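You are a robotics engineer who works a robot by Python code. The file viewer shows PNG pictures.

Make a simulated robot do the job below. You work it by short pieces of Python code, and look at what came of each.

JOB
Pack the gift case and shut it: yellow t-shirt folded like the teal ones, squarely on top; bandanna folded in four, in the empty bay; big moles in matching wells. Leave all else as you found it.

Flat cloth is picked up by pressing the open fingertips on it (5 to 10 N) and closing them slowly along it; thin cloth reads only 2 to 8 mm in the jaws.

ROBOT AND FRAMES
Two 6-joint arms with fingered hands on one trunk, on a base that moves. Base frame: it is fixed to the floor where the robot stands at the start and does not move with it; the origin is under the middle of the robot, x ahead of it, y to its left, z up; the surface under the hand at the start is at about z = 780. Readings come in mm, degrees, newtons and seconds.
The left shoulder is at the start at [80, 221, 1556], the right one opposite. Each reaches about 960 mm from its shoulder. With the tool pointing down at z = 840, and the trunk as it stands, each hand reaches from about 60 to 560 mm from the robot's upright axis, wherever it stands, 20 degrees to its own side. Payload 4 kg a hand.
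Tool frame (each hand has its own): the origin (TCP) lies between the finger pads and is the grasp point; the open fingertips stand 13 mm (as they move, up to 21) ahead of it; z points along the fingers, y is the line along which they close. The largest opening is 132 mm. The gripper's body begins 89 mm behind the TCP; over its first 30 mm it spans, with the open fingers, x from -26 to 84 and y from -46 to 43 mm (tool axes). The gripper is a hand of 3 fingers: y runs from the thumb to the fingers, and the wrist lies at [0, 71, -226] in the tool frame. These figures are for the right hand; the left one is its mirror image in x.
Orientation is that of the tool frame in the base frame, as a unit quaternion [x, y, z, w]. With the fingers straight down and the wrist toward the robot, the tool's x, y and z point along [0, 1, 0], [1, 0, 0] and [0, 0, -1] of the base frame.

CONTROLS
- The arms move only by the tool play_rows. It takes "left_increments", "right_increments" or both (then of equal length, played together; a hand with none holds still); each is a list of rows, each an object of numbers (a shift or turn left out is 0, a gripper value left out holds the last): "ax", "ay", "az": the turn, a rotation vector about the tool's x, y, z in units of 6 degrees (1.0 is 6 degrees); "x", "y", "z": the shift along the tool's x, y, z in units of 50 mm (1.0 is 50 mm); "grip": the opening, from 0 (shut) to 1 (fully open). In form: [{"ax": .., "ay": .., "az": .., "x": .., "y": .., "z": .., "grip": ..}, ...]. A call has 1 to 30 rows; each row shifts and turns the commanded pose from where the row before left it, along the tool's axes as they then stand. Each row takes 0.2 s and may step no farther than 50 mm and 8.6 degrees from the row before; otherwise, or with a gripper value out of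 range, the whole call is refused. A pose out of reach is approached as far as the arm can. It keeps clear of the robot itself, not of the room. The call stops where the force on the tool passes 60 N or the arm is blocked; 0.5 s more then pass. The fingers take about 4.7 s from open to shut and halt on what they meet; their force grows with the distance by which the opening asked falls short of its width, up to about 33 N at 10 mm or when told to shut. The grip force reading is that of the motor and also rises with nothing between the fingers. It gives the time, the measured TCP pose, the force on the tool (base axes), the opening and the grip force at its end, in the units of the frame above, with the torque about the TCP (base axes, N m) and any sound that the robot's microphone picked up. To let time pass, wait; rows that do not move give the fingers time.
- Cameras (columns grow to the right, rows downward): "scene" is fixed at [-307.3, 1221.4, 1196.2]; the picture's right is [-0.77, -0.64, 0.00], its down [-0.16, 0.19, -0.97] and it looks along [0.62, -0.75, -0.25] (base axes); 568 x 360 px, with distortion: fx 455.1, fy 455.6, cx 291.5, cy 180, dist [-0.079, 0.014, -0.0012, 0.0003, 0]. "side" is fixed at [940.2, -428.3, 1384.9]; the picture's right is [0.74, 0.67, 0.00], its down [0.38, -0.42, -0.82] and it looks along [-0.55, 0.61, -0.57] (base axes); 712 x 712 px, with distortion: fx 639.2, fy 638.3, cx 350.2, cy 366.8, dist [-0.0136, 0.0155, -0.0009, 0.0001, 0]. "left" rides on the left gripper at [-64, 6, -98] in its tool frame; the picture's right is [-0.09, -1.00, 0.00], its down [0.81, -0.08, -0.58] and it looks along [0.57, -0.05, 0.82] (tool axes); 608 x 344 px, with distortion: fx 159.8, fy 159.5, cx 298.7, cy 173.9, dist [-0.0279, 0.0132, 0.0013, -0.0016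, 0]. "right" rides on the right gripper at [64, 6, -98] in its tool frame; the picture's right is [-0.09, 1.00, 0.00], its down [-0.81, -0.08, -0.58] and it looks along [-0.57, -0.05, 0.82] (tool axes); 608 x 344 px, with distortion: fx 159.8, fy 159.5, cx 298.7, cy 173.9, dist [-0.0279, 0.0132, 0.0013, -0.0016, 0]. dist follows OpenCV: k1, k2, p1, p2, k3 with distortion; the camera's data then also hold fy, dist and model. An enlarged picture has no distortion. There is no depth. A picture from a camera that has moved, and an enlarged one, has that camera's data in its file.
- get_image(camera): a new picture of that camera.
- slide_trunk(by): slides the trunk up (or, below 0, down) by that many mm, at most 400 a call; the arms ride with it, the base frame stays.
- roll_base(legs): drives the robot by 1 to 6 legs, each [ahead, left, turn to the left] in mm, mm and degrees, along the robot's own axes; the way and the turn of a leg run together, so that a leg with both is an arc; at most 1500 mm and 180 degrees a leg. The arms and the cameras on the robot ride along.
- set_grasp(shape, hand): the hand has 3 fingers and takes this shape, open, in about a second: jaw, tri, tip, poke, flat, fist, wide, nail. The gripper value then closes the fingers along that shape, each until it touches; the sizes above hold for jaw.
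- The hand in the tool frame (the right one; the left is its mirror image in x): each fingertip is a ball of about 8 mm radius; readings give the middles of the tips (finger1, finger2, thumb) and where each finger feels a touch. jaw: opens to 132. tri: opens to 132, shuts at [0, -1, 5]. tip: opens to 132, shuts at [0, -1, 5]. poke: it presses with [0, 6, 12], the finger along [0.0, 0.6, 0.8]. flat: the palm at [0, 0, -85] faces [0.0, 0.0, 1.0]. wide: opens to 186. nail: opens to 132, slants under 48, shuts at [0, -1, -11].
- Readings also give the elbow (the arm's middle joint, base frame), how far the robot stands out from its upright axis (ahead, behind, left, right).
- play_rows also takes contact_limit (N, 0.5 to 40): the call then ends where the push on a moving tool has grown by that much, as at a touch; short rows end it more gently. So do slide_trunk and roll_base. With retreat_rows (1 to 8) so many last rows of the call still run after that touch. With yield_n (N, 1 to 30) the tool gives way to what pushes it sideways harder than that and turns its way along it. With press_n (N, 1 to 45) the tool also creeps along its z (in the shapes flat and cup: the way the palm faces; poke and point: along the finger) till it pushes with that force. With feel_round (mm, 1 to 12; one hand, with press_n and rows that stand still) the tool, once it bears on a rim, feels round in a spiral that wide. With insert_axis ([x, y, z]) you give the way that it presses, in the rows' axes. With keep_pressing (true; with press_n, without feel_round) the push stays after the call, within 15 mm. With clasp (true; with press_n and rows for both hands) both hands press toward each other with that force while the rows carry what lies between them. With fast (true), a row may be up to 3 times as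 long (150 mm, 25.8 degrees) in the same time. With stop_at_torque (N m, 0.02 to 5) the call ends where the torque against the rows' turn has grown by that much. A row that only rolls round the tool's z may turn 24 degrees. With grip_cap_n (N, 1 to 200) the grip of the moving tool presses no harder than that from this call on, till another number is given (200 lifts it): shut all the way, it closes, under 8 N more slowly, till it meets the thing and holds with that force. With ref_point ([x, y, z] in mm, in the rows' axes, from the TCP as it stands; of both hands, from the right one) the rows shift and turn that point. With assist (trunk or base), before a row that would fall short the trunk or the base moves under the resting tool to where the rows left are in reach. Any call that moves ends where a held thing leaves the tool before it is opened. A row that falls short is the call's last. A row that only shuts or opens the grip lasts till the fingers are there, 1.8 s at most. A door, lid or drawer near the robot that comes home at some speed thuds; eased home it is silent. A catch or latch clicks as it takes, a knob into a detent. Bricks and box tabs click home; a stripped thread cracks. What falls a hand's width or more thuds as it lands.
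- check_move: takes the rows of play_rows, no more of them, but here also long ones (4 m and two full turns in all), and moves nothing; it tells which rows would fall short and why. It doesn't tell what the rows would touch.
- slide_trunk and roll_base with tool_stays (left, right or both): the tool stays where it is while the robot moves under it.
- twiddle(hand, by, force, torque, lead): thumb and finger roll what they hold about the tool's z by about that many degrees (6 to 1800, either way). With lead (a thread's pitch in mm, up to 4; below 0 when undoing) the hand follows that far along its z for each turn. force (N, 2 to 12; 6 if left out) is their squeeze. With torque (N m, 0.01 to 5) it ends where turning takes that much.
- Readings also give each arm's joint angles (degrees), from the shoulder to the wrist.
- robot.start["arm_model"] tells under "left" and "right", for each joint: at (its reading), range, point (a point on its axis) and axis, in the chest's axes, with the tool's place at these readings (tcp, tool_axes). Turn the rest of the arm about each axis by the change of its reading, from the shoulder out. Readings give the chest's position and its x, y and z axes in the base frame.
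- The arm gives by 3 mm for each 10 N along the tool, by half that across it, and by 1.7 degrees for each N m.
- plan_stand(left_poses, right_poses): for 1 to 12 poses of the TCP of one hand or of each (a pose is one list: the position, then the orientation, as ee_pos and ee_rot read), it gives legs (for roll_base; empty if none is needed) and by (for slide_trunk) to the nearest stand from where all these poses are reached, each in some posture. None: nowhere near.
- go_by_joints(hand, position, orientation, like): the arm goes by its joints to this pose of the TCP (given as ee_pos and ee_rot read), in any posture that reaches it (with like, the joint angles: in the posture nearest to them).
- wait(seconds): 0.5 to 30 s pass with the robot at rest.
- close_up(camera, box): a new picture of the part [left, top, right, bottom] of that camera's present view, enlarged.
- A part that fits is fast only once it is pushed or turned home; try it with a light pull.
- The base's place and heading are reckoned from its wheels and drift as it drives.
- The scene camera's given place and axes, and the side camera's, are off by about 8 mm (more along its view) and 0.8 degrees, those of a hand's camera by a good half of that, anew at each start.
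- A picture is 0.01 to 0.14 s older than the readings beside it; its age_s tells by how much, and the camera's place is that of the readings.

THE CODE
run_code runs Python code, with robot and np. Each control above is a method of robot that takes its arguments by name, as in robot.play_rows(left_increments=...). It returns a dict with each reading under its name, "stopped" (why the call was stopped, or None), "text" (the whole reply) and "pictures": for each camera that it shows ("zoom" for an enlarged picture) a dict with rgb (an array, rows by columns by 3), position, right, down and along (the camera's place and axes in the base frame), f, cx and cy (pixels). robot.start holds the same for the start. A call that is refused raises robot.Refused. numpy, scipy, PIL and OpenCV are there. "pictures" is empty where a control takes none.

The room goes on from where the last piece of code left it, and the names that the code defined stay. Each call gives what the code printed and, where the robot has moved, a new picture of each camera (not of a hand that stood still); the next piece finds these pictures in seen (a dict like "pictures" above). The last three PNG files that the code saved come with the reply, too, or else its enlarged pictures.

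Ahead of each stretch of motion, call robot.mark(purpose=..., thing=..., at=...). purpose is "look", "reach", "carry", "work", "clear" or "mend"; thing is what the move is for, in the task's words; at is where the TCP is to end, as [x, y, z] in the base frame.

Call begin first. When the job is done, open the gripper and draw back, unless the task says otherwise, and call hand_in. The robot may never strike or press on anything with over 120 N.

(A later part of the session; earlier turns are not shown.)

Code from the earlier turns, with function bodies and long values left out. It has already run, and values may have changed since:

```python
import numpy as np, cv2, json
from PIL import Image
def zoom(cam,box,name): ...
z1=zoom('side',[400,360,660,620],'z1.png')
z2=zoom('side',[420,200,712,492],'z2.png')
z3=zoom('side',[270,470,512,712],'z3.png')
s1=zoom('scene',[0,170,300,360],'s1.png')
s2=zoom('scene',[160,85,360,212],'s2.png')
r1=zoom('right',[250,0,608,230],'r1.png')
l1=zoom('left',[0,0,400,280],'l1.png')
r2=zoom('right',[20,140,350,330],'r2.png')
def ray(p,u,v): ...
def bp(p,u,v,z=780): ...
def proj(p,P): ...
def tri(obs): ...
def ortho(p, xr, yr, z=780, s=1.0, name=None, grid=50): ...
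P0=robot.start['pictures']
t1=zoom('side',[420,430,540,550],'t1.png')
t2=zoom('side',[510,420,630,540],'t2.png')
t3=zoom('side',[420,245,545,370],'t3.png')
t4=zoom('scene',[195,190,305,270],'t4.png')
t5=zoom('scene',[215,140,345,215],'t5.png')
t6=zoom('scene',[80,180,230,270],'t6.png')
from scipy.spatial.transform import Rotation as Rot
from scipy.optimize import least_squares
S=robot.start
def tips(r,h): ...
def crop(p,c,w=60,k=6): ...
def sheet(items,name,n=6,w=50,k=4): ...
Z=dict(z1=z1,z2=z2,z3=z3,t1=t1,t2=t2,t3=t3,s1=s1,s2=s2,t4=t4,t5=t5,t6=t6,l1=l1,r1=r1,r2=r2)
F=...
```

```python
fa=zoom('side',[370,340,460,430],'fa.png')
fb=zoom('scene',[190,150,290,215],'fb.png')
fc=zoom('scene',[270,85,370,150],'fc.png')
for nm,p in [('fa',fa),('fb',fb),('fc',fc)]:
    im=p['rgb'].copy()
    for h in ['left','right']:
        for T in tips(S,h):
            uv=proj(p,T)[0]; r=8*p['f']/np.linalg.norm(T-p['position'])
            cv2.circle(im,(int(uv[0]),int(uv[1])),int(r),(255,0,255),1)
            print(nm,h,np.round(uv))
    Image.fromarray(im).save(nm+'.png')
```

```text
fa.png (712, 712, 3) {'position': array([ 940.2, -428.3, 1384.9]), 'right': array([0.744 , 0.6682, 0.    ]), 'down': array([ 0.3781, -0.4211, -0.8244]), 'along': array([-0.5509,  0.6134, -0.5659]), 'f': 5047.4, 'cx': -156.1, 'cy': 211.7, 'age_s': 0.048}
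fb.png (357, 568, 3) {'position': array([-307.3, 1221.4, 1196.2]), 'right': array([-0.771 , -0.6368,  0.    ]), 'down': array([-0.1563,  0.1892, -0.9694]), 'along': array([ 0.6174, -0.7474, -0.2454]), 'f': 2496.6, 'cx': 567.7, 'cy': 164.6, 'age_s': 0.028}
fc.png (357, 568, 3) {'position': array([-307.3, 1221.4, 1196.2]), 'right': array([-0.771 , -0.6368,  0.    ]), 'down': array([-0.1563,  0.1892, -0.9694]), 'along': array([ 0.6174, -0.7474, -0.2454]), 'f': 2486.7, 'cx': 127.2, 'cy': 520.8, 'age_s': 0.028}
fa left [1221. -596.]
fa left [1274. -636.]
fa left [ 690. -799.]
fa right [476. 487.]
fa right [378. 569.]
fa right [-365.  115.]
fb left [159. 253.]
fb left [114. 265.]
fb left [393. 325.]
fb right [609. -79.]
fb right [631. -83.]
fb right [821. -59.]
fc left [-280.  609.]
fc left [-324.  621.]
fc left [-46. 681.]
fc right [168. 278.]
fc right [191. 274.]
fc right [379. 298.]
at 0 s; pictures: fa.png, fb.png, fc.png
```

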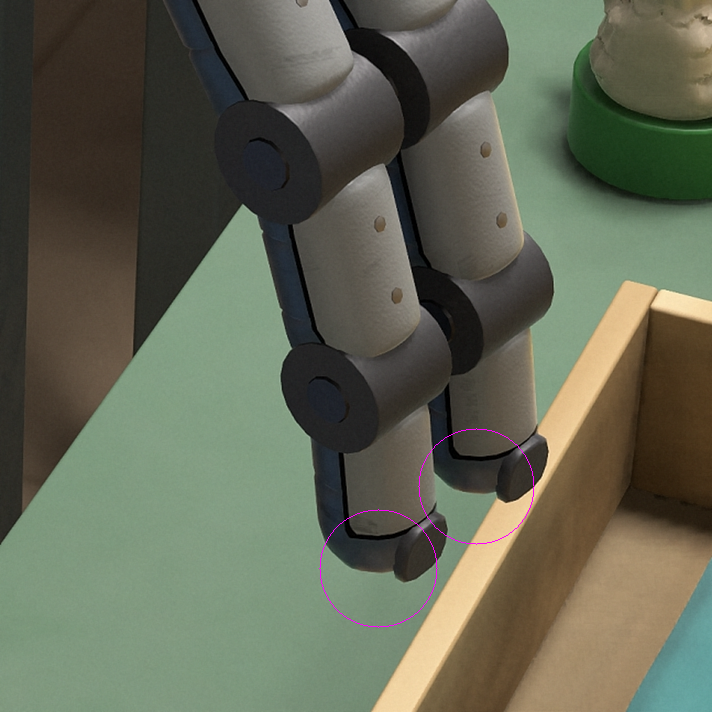

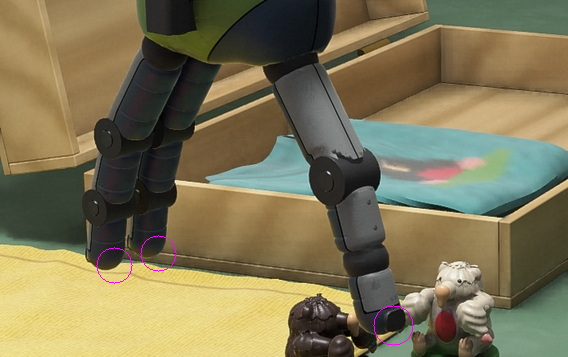

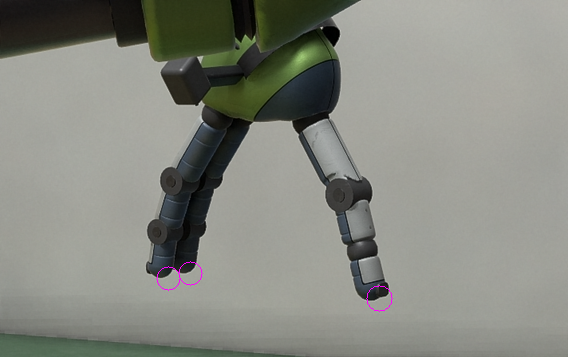

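```python
Z.update(fa=fa,fb=fb,fc=fc)
camof=dict(z1='side',z2='side',z3='side',t1='side',t2='side',t3='side',fa='side',s1='scene',s2='scene',t4='scene',t5='scene',t6='scene',fb='scene',fc='scene',l1='left',r1='right',r2='right')
F={'NL':[('z1',133.5,42),('t5',289,235)],
'NR':[('z3',76,487),('t5',503.5,101),('r1',203.5,322)],
'FRi':[('t5',234,79.5),('r1',410,266)],
'Tc':[('z2',198.5,57),('s1',264.5,346.5),('l1',477.5,320.5)],
'bNR':[('t3',350.5,144.5),('s1',422.5,184),('l1',457.5,228.5)],
'bFR':[('z2',495,242.5),('s1',233.5,143.5)],
'bFL':[('z2',529,113),('s1',18.5,252),('l1',344.5,331.5)],
'bNL':[('s1',241,326),('l1',464.5,322.5)],
'slO':[('t3',312,316),('t4',251.5,258.5),('l1',428.5,140.5)],
'slI':[('t4',239.5,181.5),('l1',357,59.5)],
'pit':[('t3',517,466),('l1',330,88)],
'wr':[('z3',418,150),('r1',195,177)],'wb':[('z3',366,253),('r1',204.5,220)],'wy':[('z3',307,370),('r1',213,255.5)],'wg':[('z3',241,503),('r1',219.5,284.5)],
'div':[('z1',586.5,540),('r1',458.5,36.5)],
}
TL,TR=tips(S,'left'),tips(S,'right')
K=[('fa',378,514,TR[1]),('fa',482,436,TR[0]),('fb',147,240,TL[0]),('fb',105,251,TL[1]),('fb',381,314,TL[2]),('fc',160,265,TR[0]),('fc',184,261,TR[1]),('fc',371,287,TR[2]),('t3',597,82,TL[0]),('t3',634,58,TL[1])]
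def corr(p,d):
    q=dict(p); R=Rot.from_rotvec(np.radians(d[3:6])).as_matrix()
    q['position']=np.array(p['position'])+d[:3]
    for k in ['right','down','along']: q[k]=R@np.array(p[k])
    return q
cams=['side','scene','left','right']; sig={'side':(6,.6),'scene':(6,.6),'left':(3,.35),'right':(3,.35)}
names=list(F)
X0=np.array([tri([(Z[n],u,v) for n,u,v in F[k]])[0] for k in names])
def res(x):
    D={c:x[6*i:6*i+6] for i,c in enumerate(cams)}; zt=x[24]; X=x[25:].reshape(-1,3); r=[]
    for c in cams: r+=list(D[c][:3]/sig[c][0])+list(D[c][3:]/sig[c][1])
    for k,Xk in zip(names,X):
        for n,u,v in F[k]:
            p=corr(Z[n],D[camof[n]]); dist=np.linalg.norm(Xk-p['position'])
            s=max(0.8,0.7*p['f']/dist)
            r+=list((proj(p,Xk)[0]-[u,v])/s)
    for n,u,v,T in K:
        p=corr(Z[n],D[camof[n]]); dist=np.linalg.norm(T-p['position'])
        r+=list((proj(p,T)[0]-[u,v])/(1.3*p['f']/dist))
    g=lambda k:X[names.index(k)]
    r.append((g('Tc')[2]-zt)/.5)
    for k in ['bNR','bFR','bFL','bNL','slO','slI','pit']: r.append((g(k)[2]-zt-4)/2.5)
    for k in ['NR','FRi']: r.append((g(k)[2]-g('NL')[2])/.5)
    for k in ['wb','wy','wg']: r.append((g(k)[2]-g('wr')[2])/.5)
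    return np.array(r)
sol=least_squares(res,np.r_[np.zeros(24),780,X0.ravel()],loss='soft_l1')
x=sol.x; D={c:x[6*i:6*i+6] for i,c in enumerate(cams)}
for c in cams: print(c,np.round(D[c],2))
print('table',x[24],'rms',np.sqrt(np.mean(sol.fun**2)),np.abs(sol.fun).max())
XF=dict(zip(names,x[25:].reshape(-1,3)))
for k in names: print(k,np.round(XF[k],1))
d=XF['NL']-XF['NR']; print(np.degrees(np.arctan2(-d[0],d[1])),np.linalg.norm(d))
```

```text
side [  0.43   0.47 -10.04  -0.1    0.3   -0.18]
scene [-5.94 -1.6   3.89  0.25  0.38  0.05]
left [ 1.81 -0.04  3.1   0.12  0.04  0.32]
right [ 1.27  1.56  3.31  0.25 -0.21 -0.14]
table 780.6286585930401 rms 0.47445590257031933 2.282256742450818
NL [533.1 243.8 831. ]
NR [ 667.9 -202.6  831.2]
FRi [ 917.1 -120.7  831. ]
Tc [222.9 928.8 780.6]
bNR [333.4 661.2 786.4]
bFR [606.  735.  784.3]
bFL [ 528.3 1003.   783.3]
bNL [254.8 930.  785.4]
slO [392.  543.4 784.1]
slI [464.  481.4 790.3]
pit [493.1 505.2 781.8]
wr [647.6   6.3 799. ]
wb [663.7 -48.  798.9]
wy [ 680.4 -102.7  799.1]
wg [ 696.9 -157.   799. ]
div [849.5 102.  809.4]
16.80600580919706 466.2858983493998
at 0 s; pictures: none, as the robot has not moved
```

```python
TH=np.radians(16.6); U=np.array([np.cos(TH),np.sin(TH),0]); V=np.array([-np.sin(TH),np.cos(TH),0]); RT=np.stack([U,V,[0,0,1.]],1)
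def T2B(p): return RT@np.array(p,float)
def B2T(p): return RT.T@np.array(p,float)
def fix(p,cam):
    if cam in('side','scene'): return corr(p,D[cam])
    return p
def orthoT(p,ur,vr,z=783,s=1.0,name=None,grid=50,marks=None):
    us=np.arange(ur[1],ur[0],-1/s); vs=np.arange(vr[1],vr[0],-1/s)
    X,Y=np.meshgrid(us,vs,indexing='ij')
    uv=proj(p,np.stack([X.ravel(),Y.ravel(),np.full(X.size,z)],1)@RT.T).astype(np.float32)
    im=cv2.remap(np.ascontiguousarray(p['rgb']),uv[:,0].reshape(X.shape),uv[:,1].reshape(X.shape),cv2.INTER_CUBIC)
    if grid:
        ov=im.copy()
        gx=range(int(np.ceil(ur[0]/grid))*grid,int(ur[1]),grid); gy=range(int(np.ceil(vr[0]/grid))*grid,int(vr[1]),grid)
        for x in gx:
            r=int(round((ur[1]-x)*s)); cv2.line(ov,(0,r),(im.shape[1],r),(0,0,255),1)
        for y in gy:
            c=int(round((vr[1]-y)*s)); cv2.line(ov,(c,0),(c,im.shape[0]),(0,0,255),1)
        im=cv2.addWeighted(ov,0.3,im,0.7,0)
        for x in gx:
            r=int(round((ur[1]-x)*s)); cv2.putText(im,str(x),(2,r-2),0,0.4,(255,0,255),1)
        for y in gy:
            c=int(round((vr[1]-y)*s)); cv2.putText(im,str(y),(c+2,12),0,0.4,(255,0,255),1)
    for m in (marks or []):
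        cv2.drawMarker(im,(int((vr[1]-m[1])*s),int((ur[1]-m[0])*s)),(255,0,255),cv2.MARKER_CROSS,12,1)
    if name: Image.fromarray(im).save(name)
    return im
for k in names: print(k,np.round(B2T(XF[k]),1))
C=lambda n:corr(Z[n],D[camof[n]])
orthoT(C('s1'),(430,1130),(0,900),s=1.3,name='o1.png',z=785)
orthoT(corr(P0['side'],D['side']),(430,1130),(0,900),s=1.3,name='o2.png',z=785)
orthoT(corr(P0['left'],D['left']),(430,1130),(0,900),s=1.3,name='o3.png',z=785)
```

```text
NL [580.5  81.3 831. ]
NR [ 582.2 -385.   831.2]
FRi [ 844.4 -377.7  831. ]
Tc [479.  826.5 780.6]
bNR [508.4 538.4 786.4]
bFR [790.7 531.2 784.3]
bFL [792.8 810.3 783.3]
bNL [509.9 818.5 785.4]
slO [530.9 408.7 784.1]
slI [582.2 328.8 790.3]
pit [616.9 343.3 781.8]
wr [ 622.4 -179.   799. ]
wb [ 622.4 -235.6  798.9]
wy [ 622.7 -292.8  799.1]
wg [ 623.  -349.5  799. ]
div [ 843.3 -144.9  809.4]
at 0 s; pictures: o1.png, o2.png, o3.png
```

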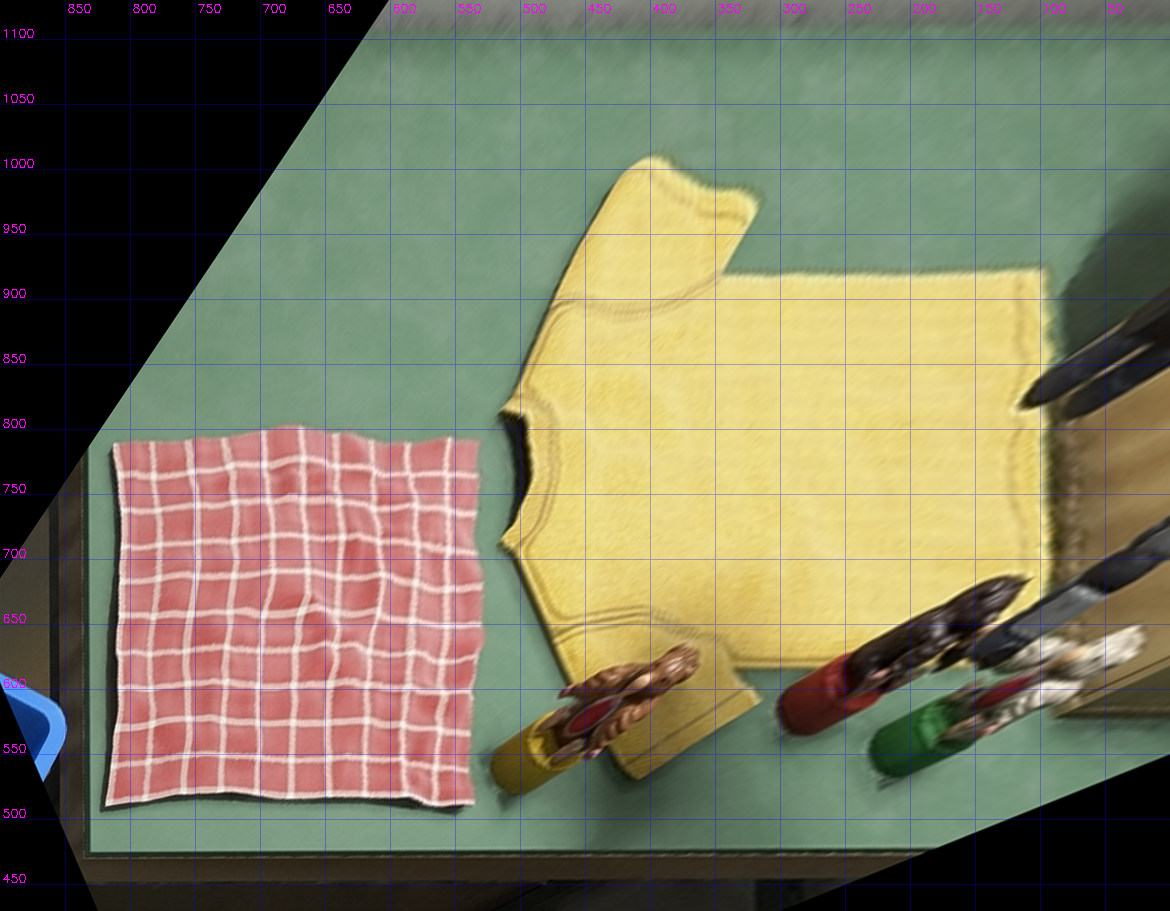

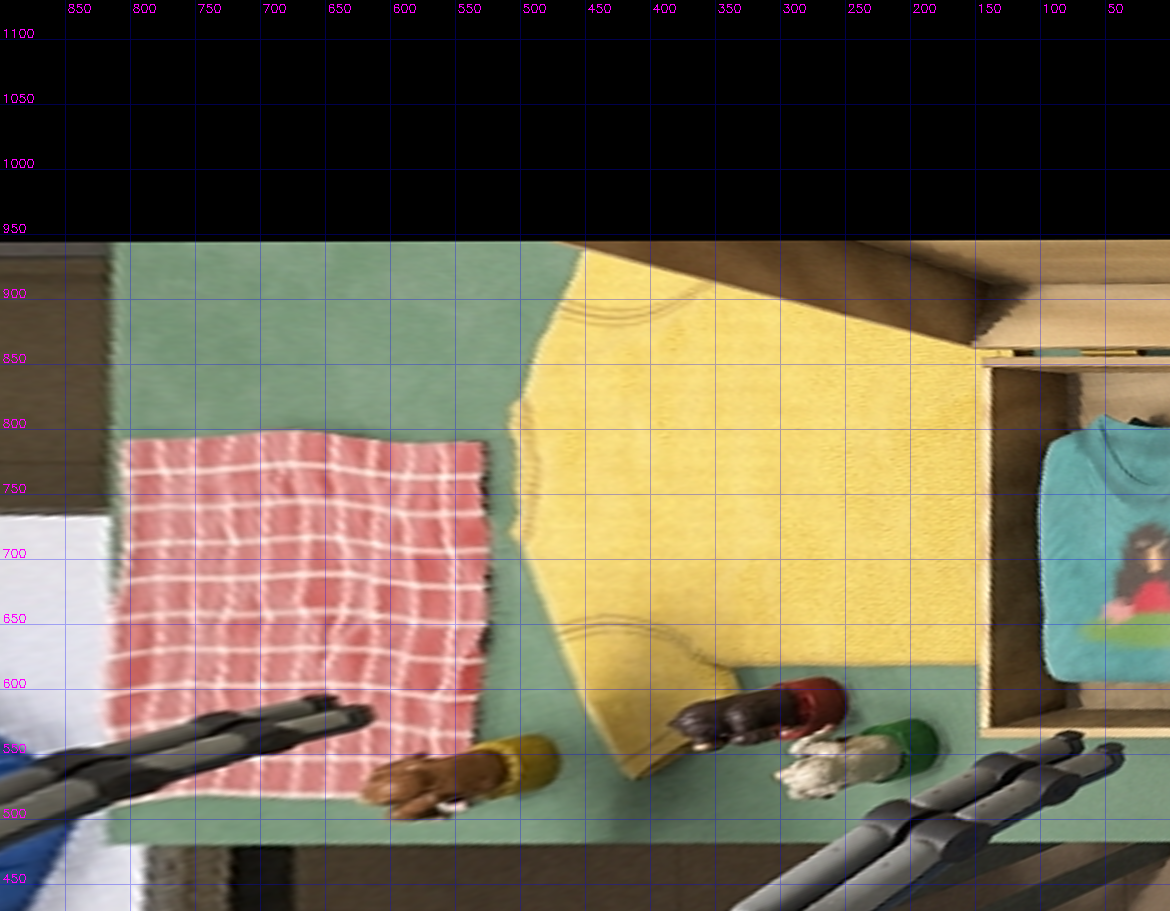

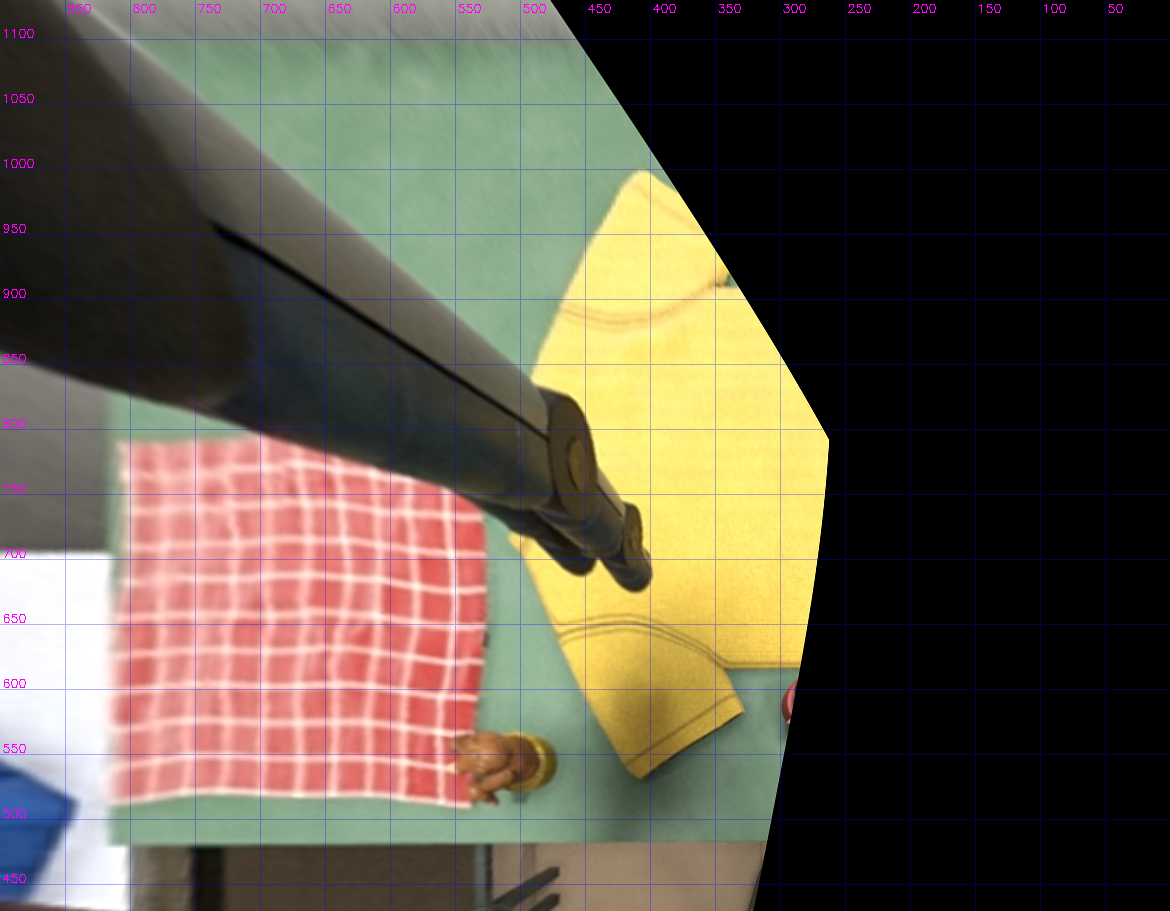

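```python
def triT(*obs):
    X,e=tri([(C(n) if isinstance(n,str) else n,u,v) for n,u,v in obs]); return np.round(B2T(X),1),[x.tolist() for x in e]
print('collar L',triT(('z1',554,260),('t5',47,203)))
print('collar R',triT(('z1',533,384),('t5',104,166)))
print('collar L',triT(('t2',550,207),('fb',206,180)))
print('collar R',triT(('t2',505,476),('fb',278,135)))
print('nearR',triT(('t1',75,266),('r1',183,112)))
for z in (805,815):
    a=orthoT(C('z1'),(560,880),(-200,120),s=1.8,z=z); b=orthoT(C('r1'),(560,880),(-200,120),s=1.8,z=z)
    Image.fromarray(np.hstack([a,b])).save('o%d.png'%z)
ortho(corr(P0['right'],D['right']),(-500,700),(-700,700),z=0,s=0.7,name='o3.png',grid=100)
```

```text
collar L (array([809.9,  17. , 812.9]), [[-1.0, 0.2], [-0.7, -0.3]])
collar R (array([812.4, -76.3, 819.5]), [[1.3, -0.5], [0.5, 0.2]])
collar L (array([810. ,  16.5, 813.8]), [[-1.8, 0.2], [-0.8, -0.4]])
collar R (array([812.3, -76.3, 819.7]), [[1.6, -0.9], [0.3, 0.2]])
nearR (array([ 622.4, -111. ,  814.3]), [[-2.0, -0.2], [0.4, -0.3]])
at 0 s; pictures: o805.png, o815.png, o3.png
```

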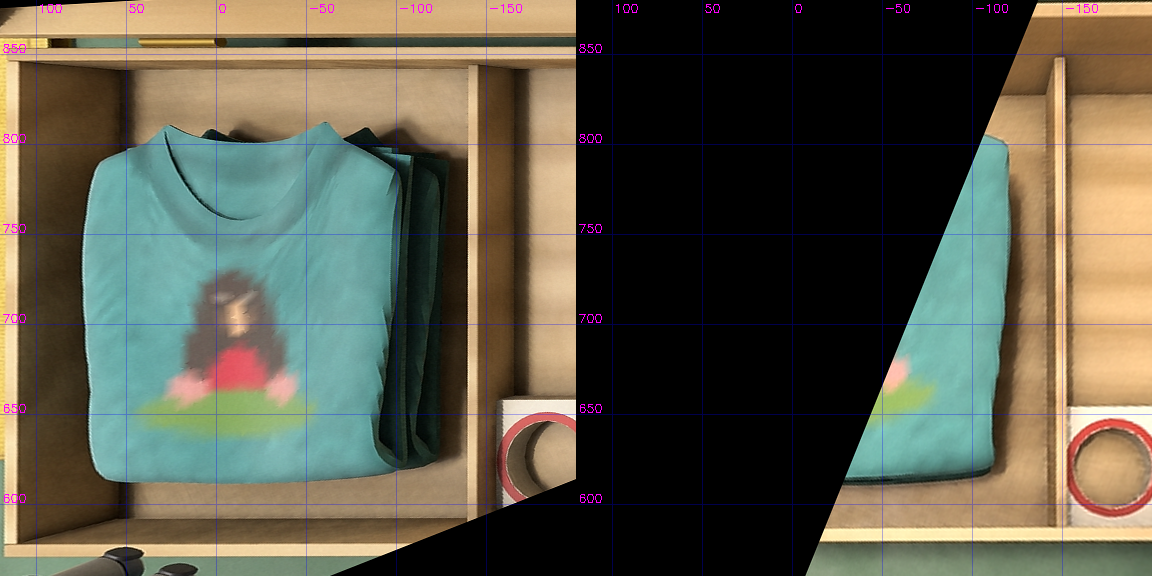

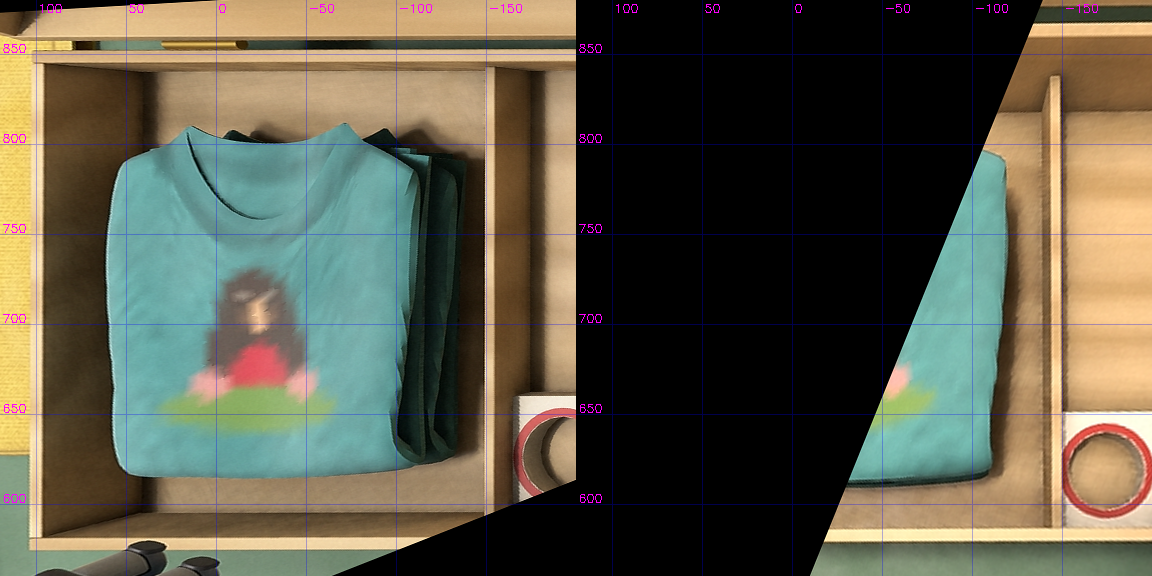

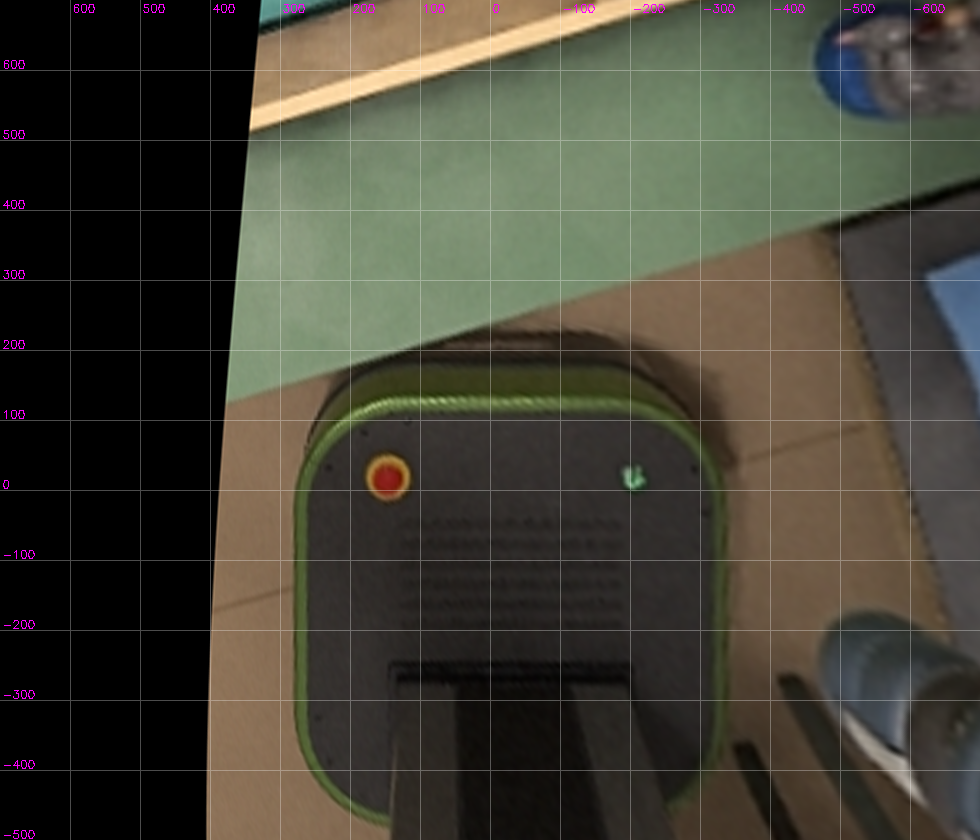

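```python
AM=S['arm_model']
def rodr(a,t):
    a=np.array(a,float); n=np.linalg.norm(a)
    if n<1e-6: return np.eye(3)
    a=a/n; K=np.array([[0,-a[2],a[1]],[a[2],0,-a[0]],[-a[1],a[0],0]])
    return np.eye(3)+np.sin(t)*K+(1-np.cos(t))*K@K
def fk(h,q,pts=False):
    m=AM[h]; R=np.eye(3); t=np.zeros(3); P=[];A=[]
    for i in range(7):
        p=np.array(m['point'][i]); P.append(R@p+t); A.append(R@np.array(m['axis'][i]))
        Ri=rodr(m['axis'][i],np.radians(q[i]-m['at'][i])); ti=p-Ri@p
        t=R@ti+t; R=R@Ri
    out=(R@np.array(m['tcp'])+t, R@np.array(m['tool_axes']).T)
    return out+(np.array(P),np.array(A)) if pts else out
IDX=[0,1,3,4,5,6]
def ik(h,p,R,q0,it=60):
    q=np.array(q0,float); rg=np.array(AM[h]['range'])
    for _ in range(it):
        pp,RR,P,A=fk(h,q,True)
        e=np.r_[(p-pp)/300,Rot.from_matrix(R@RR.T).as_rotvec()]
        if np.linalg.norm(e)<1e-4: break
        J=np.array([np.r_[np.cross(A[i],pp-P[i])/300,A[i]] for i in IDX]).T
        dq=np.degrees(J.T@np.linalg.solve(J@J.T+1e-3*np.eye(6),e))
        dq*=min(1,25/np.abs(dq).max()); q[IDX]+=dq
        q[3]=max(q[3],0.5)
    m=min(min(q[i]-rg[i,0],rg[i,1]-q[i]) for i in IDX)
    return q,np.linalg.norm(e),m
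def Rz(a): return rodr([0,0,1],np.radians(a))
R0=np.array([[0,1,0],[1,0,0],[0,0,-1.]])
def ori(yaw=0,tilt=0,tdir=0):
    # table frame. yaw: direction of tool y from +u; tilt: fingers point toward direction tdir (deg from +u)
    ax=np.cross([0,0,-1.],[np.cos(np.radians(tdir)),np.sin(np.radians(tdir)),0])
    return rodr(ax,np.radians(tilt))@Rz(yaw)@R0
def ikT(h,pT,RTm,base,q0):
    # base=(u,v,heading rel table,chest z)
    Rb=Rz(base[2]); c=np.array([base[0],base[1],base[3]])+Rb@np.array([4.3,2.2,0])
    return ik(h,Rb.T@(np.array(pT,float)-c),Rb.T@RTm,q0)
def track(h,poses,base,q0,n=8):
    out=[];q=q0; prev=None
    for p,a in poses:
        if prev is not None:
            for s in np.linspace(0,1,n+1)[1:-1]:
                q,e,m=ikT(h,prev[0]+s*(np.array(p)-prev[0]),ori(*(prev[1]+s*(np.array(a)-prev[1]))),base,q)
        q,e,m=ikT(h,p,ori(*a),base,q); out.append((q,e,m)); prev=(np.array(p,float),np.array(a,float))
    return out
for h in ['left','right']:
    p,R,P,A=fk(h,[0,0,0,0,0,0,0],True); print(h,np.round(P),np.round(p),np.round(R,2))
sd=corr(P0['side'],D['side']); sc=corr(P0['scene'],D['scene'])
for uv in [(302,395),(365,410),(213,362),(290,375)]: print('side floor',np.round(B2T(bp(sd,*uv,z=0))))
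for uv in [(265,290),(377,310),(350,300)]: print('scene floor',np.round(B2T(bp(sc,*uv,z=0))))
u1=zoom('side',[150,150,470,470],'u1.png'); u2=zoom('scene',[200,190,500,360],'u2.png')
im=np.array(Image.open('u2.png')); Image.fromarray((255*(im/255.)**0.5).astype(np.uint8)).save('u2.png')
```

```text
left [[  75.  218.  104.]
 [  75.  218.    1.]
 [  76.  219. -112.]
 [ 115.  219. -374.]
 [  77.  219. -484.]
 [  78.  219. -716.]
 [  78.  220. -786.]] [ 169.  220. -934.] [[ 0.    0.76  0.64]
 [ 1.   -0.    0.  ]
 [ 0.    0.64 -0.76]]
right [[  75. -223.  104.]
 [  76. -223.    0.]
 [  76. -223. -112.]
 [ 115. -223. -375.]
 [  77. -222. -484.]
 [  78. -222. -717.]
 [  78. -222. -787.]] [ 169. -222. -935.] [[-0.    0.76  0.65]
 [ 1.   -0.    0.  ]
 [ 0.    0.65 -0.76]]
side floor [-163.  905.    0.]
side floor [ 77. 921.   0.]
side floor [-578.  948.    0.]
side floor [-264.  996.    0.]
scene floor [1050. -738.    0.]
scene floor [ 441. -770.    0.]
scene floor [ 594. -815.    0.]
u1.png (712, 712, 3) {'position': array([ 940.2, -428.3, 1384.9]), 'right': array([0.744 , 0.6682, 0.    ]), 'down': array([ 0.3781, -0.4211, -0.8244]), 'along': array([-0.5509,  0.6134, -0.5659]), 'f': 1417.9, 'cx': 445.3, 'cy': 482.0, 'age_s': 0.048}
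u2.png (357, 568, 3) {'position': array([-307.3, 1221.4, 1196.2]), 'right': array([-0.771 , -0.6368,  0.    ]), 'down': array([-0.1563,  0.1892, -0.9694]), 'along': array([ 0.6174, -0.7474, -0.2454]), 'f': 839.7, 'cx': 171.7, 'cy': -0.3, 'age_s': 0.028}
at 0 s; pictures: u1.png, u2.png
```

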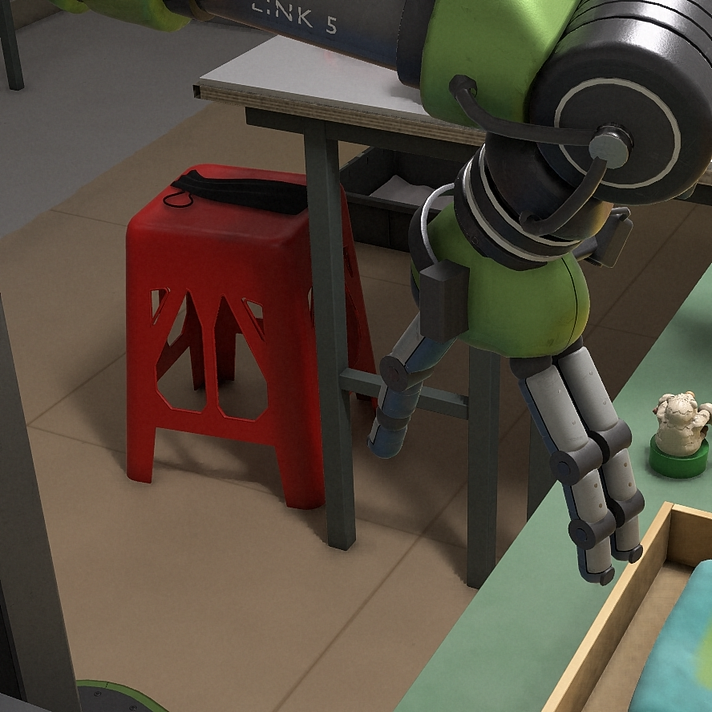

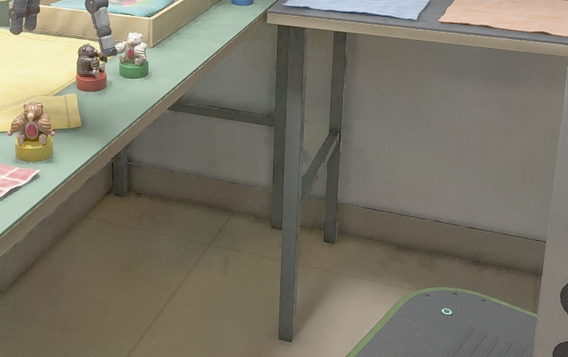

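```python
U1=corr(u1,D['side']);U2=corr(u2,D['scene'])
for uv in [(340,548),(478,588),(305,507),(138,482)]: print('side floor',np.round(B2T(bp(U1,*uv,z=0))))
for uv in [(286,340),(277,228),(331,242),(120,195)]: print('scene floor',np.round(B2T(bp(U2,*uv,z=0))))
print('white corner',np.round(B2T(bp(U1,200,80,z=780))), 'dark corner',np.round(B2T(bp(sd,291,513,z=780))))
qL0=np.array(S['left_joint angles']);qR0=np.array(S['right_joint angles'])
def show(lbl,out): print(lbl,' | '.join('%s e%.2f m%.0f'%(np.round(q[IDX]).astype(int).tolist(),e,m) for q,e,m in out))
def summ(out): return min((m if e<0.01 else -99) for q,e,m in out)
for yaw in (0,180,-180):
  for h,q0,seqA,seqB in [('left',qL0,[(555,395,797),(680,395,910),(810,395,800)],[(977,395,797),(852,395,910),(720,395,800)]),('right',qR0,[(640,125,797),(680,125,835),(725,125,800)],[(892,125,797),(852,125,835),(805,125,800)])]:
    for ub in (220,280,340):
      row=[]
      for cz in (1250,1350,1450,1550):
        base=(ub,260,0,cz); st=(np.array([650,seqA[0][1],900]),(0,0,0))
        A=[st,((650,seqA[0][1],900),(yaw,0,0))]+[(p,(yaw,t,0)) for p,t in zip(seqA,(0,-20,-40) if yaw else (0,0,0))]
        B=[st,((650,seqA[0][1],900),(yaw,0,0))]+[(p,(yaw,t,0)) for p,t in zip(seqB,(0,20,40))]
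        row.append((round(summ(track(h,A,base,q0)[2:])),round(summ(track(h,B,base,q0)[2:]))))
      print(yaw,h,ub,row)
```

```text
side floor [-156.  899.    0.]
side floor [ 87. 898.   0.]
side floor [-264.  974.    0.]
side floor [-563.  919.    0.]
scene floor [ 442. -324.    0.]
scene floor [ 595. -782.    0.]
scene floor [ 441. -769.    0.]
scene floor [1080. -782.    0.]
white corner [-263.  800.  780.] dark corner [ 476. -213.  780.]
0 left 220 [(-56, -3152), (-43, -266), (-99, -263), (-99, -99)]
0 left 280 [(-57, -4945), (-45, -99), (-29, -99), (-99, -254)]
0 left 340 [(-56, -43), (-46, -27), (-30, -99), (-13, -99)]
0 right 220 [(-46, -22), (-31, -623), (-15, -264), (-99, -99)]
0 right 280 [(-49, -27), (-33, -12), (-17, -613), (0, -258)]
0 right 340 [(-50, -34), (-34, -19), (-18, 1), (-1, -246)]
180 left 220 [(-30, -51), (-36, -83), (-99, -127), (-99, -159)]
180 left 280 [(-40, -65), (-48, -94), (-56, -126), (-99, -153)]
180 left 340 [(-58, -80), (-68, -103), (-78, -125), (-90, -147)]
180 right 220 [(1, 1), (1, 3), (1, 7), (-99, -99)]
180 right 280 [(-162, -214), (3, 4), (3, 7), (3, 17)]
180 right 340 [(-164, -213), (4, 5), (4, 8), (4, 15)]
-180 left 220 [(-6, 1), (0, 3), (-99, -99), (-99, -99)]
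-180 left 280 [(-165, -211), (1, 3), (1, 7), (-99, -99)]
-180 left 340 [(-162, -202), (2, 4), (2, 7), (2, 10)]
-180 right 220 [(-23, -40), (-27, -70), (-31, -130), (-99, -167)]
-180 right 280 [(-27, -47), (-32, -78), (-38, -127), (-47, -161)]
-180 right 340 [(-35, -58), (-42, -89), (-49, -126), (-61, -156)]
at 0 s; pictures: none, as the robot has not moved
```

```python
ZP={}
for h in ['left','right']:
    p,R,P,A=fk(h,[0]*7,True); ZP[h]=dict(p=p,R=R,P=P,A=A); print(h,np.round(A,2).tolist())
def wrap(a): return (a+180)%360-180
def aik(h,p,R,flip=-1):
    z=ZP[h]; P=z['P'];A=z['A']
    w=p+R@(z['R'].T@(P[5]-z['p'])); s=P[1]; d=w-s
    az=np.arctan2(d[1],d[0]); r=np.hypot(d[0],d[1])
    a=(P[3]-s)[[0,2]]; b=(P[5]-P[3])[[0,2]]; la,lb=np.linalg.norm(a),np.linalg.norm(b); L=np.hypot(r,d[2])
    c=(L*L-la*la-lb*lb)/(2*la*lb)
    if c>1: return None
    g=np.arccos(max(c,-1)); aa=np.arctan2(a[0],-a[1]); ab=np.arctan2(b[0],-b[1])
    q4=g-(ab-aa); q2=np.arctan2(r,-d[2])-np.arctan2(lb*np.sin(g),la+lb*np.cos(g))-aa
    R3=rodr([0,0,1],az)@rodr([0,-1,0],q2+q4)
    M=R3.T@R@z['R'].T
    e=Rot.from_matrix(M).as_euler('ZYZ')
    if np.sign(e[1]*A[5][1])!=flip: e=np.array([e[0]+np.pi,-e[1],e[2]+np.pi])
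    q=np.degrees([az*np.sign(A[0][2]),q2,0,q4,e[0]*np.sign(A[4][2]),e[1]*np.sign(A[5][1]),e[2]*np.sign(A[6][2])])
    return wrap(q)
for h in ['left','right']:
    print(np.round(aik(h,np.array(AM[h]['tcp']),np.array(AM[h]['tool_axes']).T),1),AM[h]['at'])
def aikT(h,pT,RTm,base,flip=-1):
    Rb=Rz(base[2]); c=np.array([base[0],base[1],base[3]])+Rb@np.array([4.3,2.2,0])
    return aik(h,Rb.T@(np.array(pT,float)-c),Rb.T@RTm,flip)
def marg(h,q):
    if q is None: return -99
    rg=np.array(AM[h]['range']); m=np.minimum(q-rg[:,0],rg[:,1]-q); m[3]=min(q[3]-25,m[3])
    return m[IDX].min()
lid=zoom('scene',[160,85,280,195],'lid.png')
print('lid',triT(('z1',680,168),('s2',86,270)),triT(('r1',424,270),('s2',303,192)))
Ls=corr(lid,D['scene'])
def onv(p,u,v,vv):
    o=B2T(p['position']); r=RT.T@ray(p,u,v); return np.round(o+r*(vv-o[1])/r[1],1)
for uv in [(32,39),(72,37),(86,271),(127,268)]: print(uv,onv(C('s2'),*uv,81))
for uv in [(272,40),(303,192)]: print(uv,onv(C('s2'),*uv,-385))
```

```text
left [[-0.0, -0.0, 1.0], [-0.0, -1.0, -0.0], [0.0, 0.0, 0.0], [-0.0, -1.0, -0.0], [-0.0, -0.0, 1.0], [-0.0, -1.0, -0.0], [-0.0, -0.0, 1.0]]
right [[0.0, 0.0, -1.0], [-0.0, -1.0, -0.0], [0.0, 0.0, 0.0], [-0.0, -1.0, -0.0], [0.0, 0.0, -1.0], [0.0, -1.0, -0.0], [0.0, 0.0, -1.0]]
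[  40.    23.7    0.    56.2  -26.1 -110.4  -42.4] [40.08, 23.7, 0.0, 56.17, -26.15, -110.37, -42.52]
[ -23.6   41.3    0.    37.9   16.5 -115.8   25.7] [-23.58, 41.32, 0.0, 37.91, 16.56, -115.75, 25.75]
lid.png (357, 568, 3) {'position': array([-307.3, 1221.4, 1196.2]), 'right': array([-0.771 , -0.6368,  0.    ]), 'down': array([-0.1563,  0.1892, -0.9694]), 'along': array([ 0.6174, -0.7474, -0.2454]), 'f': 1466.4, 'cx': 516.4, 'cy': 308.5, 'age_s': 0.028}
lid (array([869.7, 112.9, 827.7]), [[29.8, -14.6], [11.6, 7.8]]) (array([ 857.5, -385.9,  835.6]), [[0.1, -0.0], [-0.0, 0.0]])
(32, 39) [ 963.4   81.  1086.7]
(72, 37) [ 909.2   81.  1090.7]
(86, 271) [908.2  81.  823.7]
(127, 268) [851.7  81.  833.2]
(272, 40) [ 903.8 -385.  1054.2]
(303, 192) [ 857.2 -385.   835.8]
at 0 s; pictures: lid.png
```

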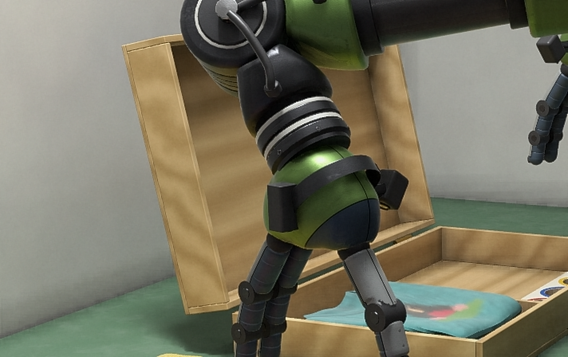

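```python
def path(wp,n=6):
    out=[]
    for (p0,a0),(p1,a1) in zip(wp[:-1],wp[1:]):
        for s in np.linspace(0,1,n,endpoint=False): out.append((np.array(p0)+s*(np.array(p1)-np.array(p0)),ori(*(np.array(a0)+s*(np.array(a1)-np.array(a0))))))
    out.append((np.array(wp[-1][0]),ori(*wp[-1][1]))); return out
def score(h,ps,base):
    qs=[aikT(h,p,R,base) for p,R in ps]
    if any(q is None for q in qs): return -99,qs
    qs=np.degrees(np.unwrap(np.radians(np.array(qs)),axis=0))
    return min(marg(h,q) for q in qs),qs
def wpL(y): return [((570,395,860),(y,0,0)),((570,395,797),(y,0,0)),((680,395,900),(y,-20,0)),((778,395,802),(y,-40,0)),((850,395,880),(y,-20,0)),((962,395,797),(y,0,0)),((852,395,900),(y,20,0)),((754,395,802),(y,40,0)),((700,395,870),(y,40,0))]
def wpR(y): return [((645,125,860),(y,0,0)),((645,125,797),(y,0,0)),((680,125,830),(y,-20,0)),((705,125,802),(y,-40,0)),((780,165,860),(y,-20,0)),((887,165,797),(y,0,0)),((852,165,830),(y,20,0)),((827,165,802),(y,40,0)),((770,165,860),(y,40,0))]
PL,PR=path(wpL(180),3),path(wpR(180),3)
for vb in (40,100,160,220,280,340,400,460):
    for ub in (300,350,400):
        row=[]
        for cz in (1400,1450,1500,1556):
            b=(ub,vb,0,cz); sl,ql=score('left',PL,b); sr,qr=score('right',PR,b)
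            row.append('%4d%s %4d%s'%(sl,'' if sl==-99 else '+-'[int(ql[0][6]<0)],sr,'' if sr==-99 else '+-'[int(qr[0][6]<0)]))
        print(vb,ub,' | '.join(row))
```

```text
40 300    7+   26- |    7+   13- |    4+  -99 |  -99  -99
40 350    8+   23- |    9+   29- |    8+   11- |   -3+  -99
40 400   10+   21- |   11+   29- |   11+   24- |   11+  -99
100 300    0+   22- |    0+   22- |    0+    9- |  -99  -99
100 350    1+   21- |    1+   25- |    1+   25- |    1+   -2-
100 400    2+   20- |    2+   28- |    2+   29- |    2+   11-
160 300   -6+   16- |   -6+   16- |   -6+   16- |  -99  -99
160 350   -6+   18- |   -6+   18- |   -6+   18- |   -6+   17-
160 400   -5+   17- |   -5+   22- |   -5+   22- |   -5+   22-
220 300   -2-    8- |   -2-    8- |   -2-    8- |  -99    8-
220 350   -2-   10- |   -2-   10- |   -2-   10- |   -2-   10-
220 400   -1-   13- |   -1-   13- |   -1-   13- |   -1-   13-
280 300    3-    1- |    4-    1- |    4-    0- |  -99    0-
280 350    5-    2- |    5-    2- |    5-    2- |    3-    2-
280 400    6-    3- |    7-    3- |    7-    3- |    7-    3-
340 300   10-   -7- |   10-   -7- |   -5-   -7- |  -99   -7-
340 350   11-   -7- |   12-   -7- |   12-   -7- |  -99   -7-
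340 400   13-   -6- |   15-   -6- |   15-   -6- |   15-   -6-
400 300   16-   -6+ |   12-   -6+ |  -99   -5+ |  -99   -9+
400 350   15-   -5+ |   19-   -5+ |   13-   -5+ |  -99   -8+
400 400   14-   -5+ |   21-   -5+ |   21-   -5+ |    6-   -5+
460 300   16-    1+ |  -99    2+ |  -99    2+ |  -99    3+
460 350   14-    3+ |   20-    3+ |  -99    4+ |  -99    5+
460 400   12-    4+ |   20-    5+ |   19-    6+ |  -99    7+
at 0 s; pictures: none, as the robot has not moved
```

```python
from scipy.interpolate import PchipInterpolator, CubicSpline
from scipy.spatial.transform import Slerp
LAST=dict(S)
OFF=np.zeros(4)  # true table frame = Rz(OFF[3]) about PIV * reckoned + OFF[:3]
PIV=np.array([700,200,0.])
def R2T(p): return Rz(OFF[3])@(RT.T@np.array(p,float)-PIV)+PIV+OFF[:3]
def T2R(p): return RT@(Rz(-OFF[3])@(np.array(p,float)-PIV-OFF[:3])+PIV)
def RR2T(R): return Rz(OFF[3])@RT.T@R
def TR2R(R): return RT@Rz(-OFF[3])@R
def upd(r):
    global LAST
    LAST={**LAST,**{k:v for k,v in r.items() if k!='pictures'}}; return r
def pose(h): return R2T(LAST[h+'_ee_pos']),RR2T(Rot.from_quat(LAST[h+'_ee_rot']).as_matrix())
def basepose():
    x,y,a=LAST['robot x, y, heading']; p=R2T([x,y,0]); return (p[0],p[1],a-np.degrees(TH)+OFF[3],LAST['chest position'][2])
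def handcam(p):
    q=dict(p); q['position']=RT@R2T(p['position'])
    for k in ['right','down','along']: q[k]=RT@Rz(OFF[3])@RT.T@np.array(p[k])
    return q
def sample(h,wps,n,ts=None,start=None,ease=True):
    p0,R0_=start or pose(h)
    P=np.array([p0]+[np.array(w[0],float) for w in wps]); Rs=Rot.from_matrix([R0_]+[w[1] for w in wps])
    t=np.linspace(0,1,len(P)) if ts is None else np.r_[0,ts]
    s=np.linspace(0,1,n+1)[1:]
    if ease: s=0.65*s+0.35*(0.5-0.5*np.cos(np.pi*s))
    s=np.clip(s,0,1)
    f=PchipInterpolator(t,P) if len(P)>2 else (lambda x:P[0]+x*(P[1]-P[0]))
    sl=Slerp(t,Rs)
    return [(f(x),sl(x).as_matrix()) for x in s]
def torows(h,ps,grips=None,start=None):
    p,R=start or pose(h); rows=[]
    for i,(pn,Rn) in enumerate(ps):
        d=R.T@(pn-p)/50; a=np.degrees(Rot.from_matrix(R.T@Rn).as_rotvec())/6
        row=dict(x=d[0],y=d[1],z=d[2],ax=a[0],ay=a[1],az=a[2]); row={k:round(float(v),5) for k,v in row.items()}
        if grips is not None:
            g=grips if np.isscalar(grips) else grips[i]
            if g is not None: row['grip']=round(float(g)/132,4)
        rows.append(row); p,R=pn,Rn
    return rows
def rowmax(rows): return round(max(np.linalg.norm([r['x'],r['y'],r['z']])*50 for r in rows),1),round(max(np.linalg.norm([r['ax'],r['ay'],r['az']])*6 for r in rows),1)
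def audit(h,ps,base=None):
    s,qs=score(h,ps,base or basepose())
    print(h,'margin',round(s,1),'maxstep',None if s==-99 else np.round(np.abs(np.diff(qs,axis=0)).max(0)[IDX]) if len(ps)>1 else 0,'end q',None if s==-99 else np.round(qs[-1][IDX])); return qs
def rep(r=None,hands=('left','right')):
    if r is not None: upd(r); print('t',r.get('t'),'stopped',r.get('stopped'),{k:v for k,v in r.items() if 'sound' in k})
    for h in hands:
        p,R=pose(h); print(h,'T',np.round(p,1),'y',np.round(R[:,1],2),'z',np.round(R[:,2],2),'F',LAST[h+'_force'],'open',LAST[h+'_opening'],'gf',LAST[h+'_grip_force'],'tips',LAST[h+'_fingertips'],{k:v for k,v in (r or {}).items() if k.startswith(h) and 'touch' in k})
def mark(purpose,thing,pT): robot.mark(purpose=purpose,thing=thing,at=[round(float(x),1) for x in T2R(pT)])
B1=(370,60,0,1460); B0=basepose(); print(B0)
def rel(pT,Rt,bfrom,bto):
    # pose that, riding from stand bfrom to stand bto, ends at pT,Rt
    Q=Rz(bfrom[2]-bto[2]); return Q@(np.array(pT,float)-[bto[0],bto[1],bto[3]])+[bfrom[0],bfrom[1],bfrom[3]],Q@Rt
gl=rel((570,395,885),ori(174),B1 and B0,B1); gr=rel((645,130,885),ori(178),B0,B1)
pl,Rl=pose('left');pr,Rr=pose('right')
wl=[(pl+0.42*(gl[0]-pl),ori(72)),gl]; wr=[(pr+0.42*(gr[0]-pr),ori(72)),gr]
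psl=sample('left',wl,25);psr=sample('right',wr,25)
audit('left',psl);audit('right',psr)
rl=torows('left',psl,40);rr=torows('right',psr,36); print(rowmax(rl),rowmax(rr))
print(robot.check_move(left_increments=rl,right_increments=rr)['text'])
```

```text
(np.float64(0.248802188374043), np.float64(0.13452684141202553), np.float64(-16.400000000000002), 1556.2)
left margin -12.2 maxstep [1. 4. 4. 6. 4. 9.] end q [ 68. -40. 130.  39. -79. 103.]
right margin -10.9 maxstep [2. 3. 4. 5. 3. 8.] end q [ -67.  -10.  110.  -37.  -85. -113.]
(np.float64(15.8), np.float64(8.5)) (np.float64(15.0), np.float64(8.6))
left hand would fall short: row 3, 4, 5, 6, 7, 8, 9, 10, 11, 12, 13, 14, 15, 16, 17, 18, 19, 21 (row 3: joint 5 at its end (1 is at the shoulder); short by 7.0 mm and 4.0 degrees; another posture of the arm reaches the last pose; with assist the robot looks for a place from which the rows are in reach)
right hand would fall short: row 1, 2, 3, 4, 5, 6, 7, 8, 9, 10, 11, 13 (row 1: joint 5 at its end (1 is at the shoulder); short by 5.0 mm and 2.0 degrees; another posture of the arm reaches the last pose; with assist the robot looks for a place from which the rows are in reach)
left fingertips at the last pose, as now bent (base frame): [[125.0, 354.0, 977.0], [123.0, 330.0, 977.0], [272.0, 327.0, 978.0]]
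right fingertips at the last pose, as now bent (base frame): [[199.0, 60.0, 976.0], [200.0, 84.0, 976.0], [349.0, 68.0, 978.0]]
at 0 s; pictures: scene, side
```

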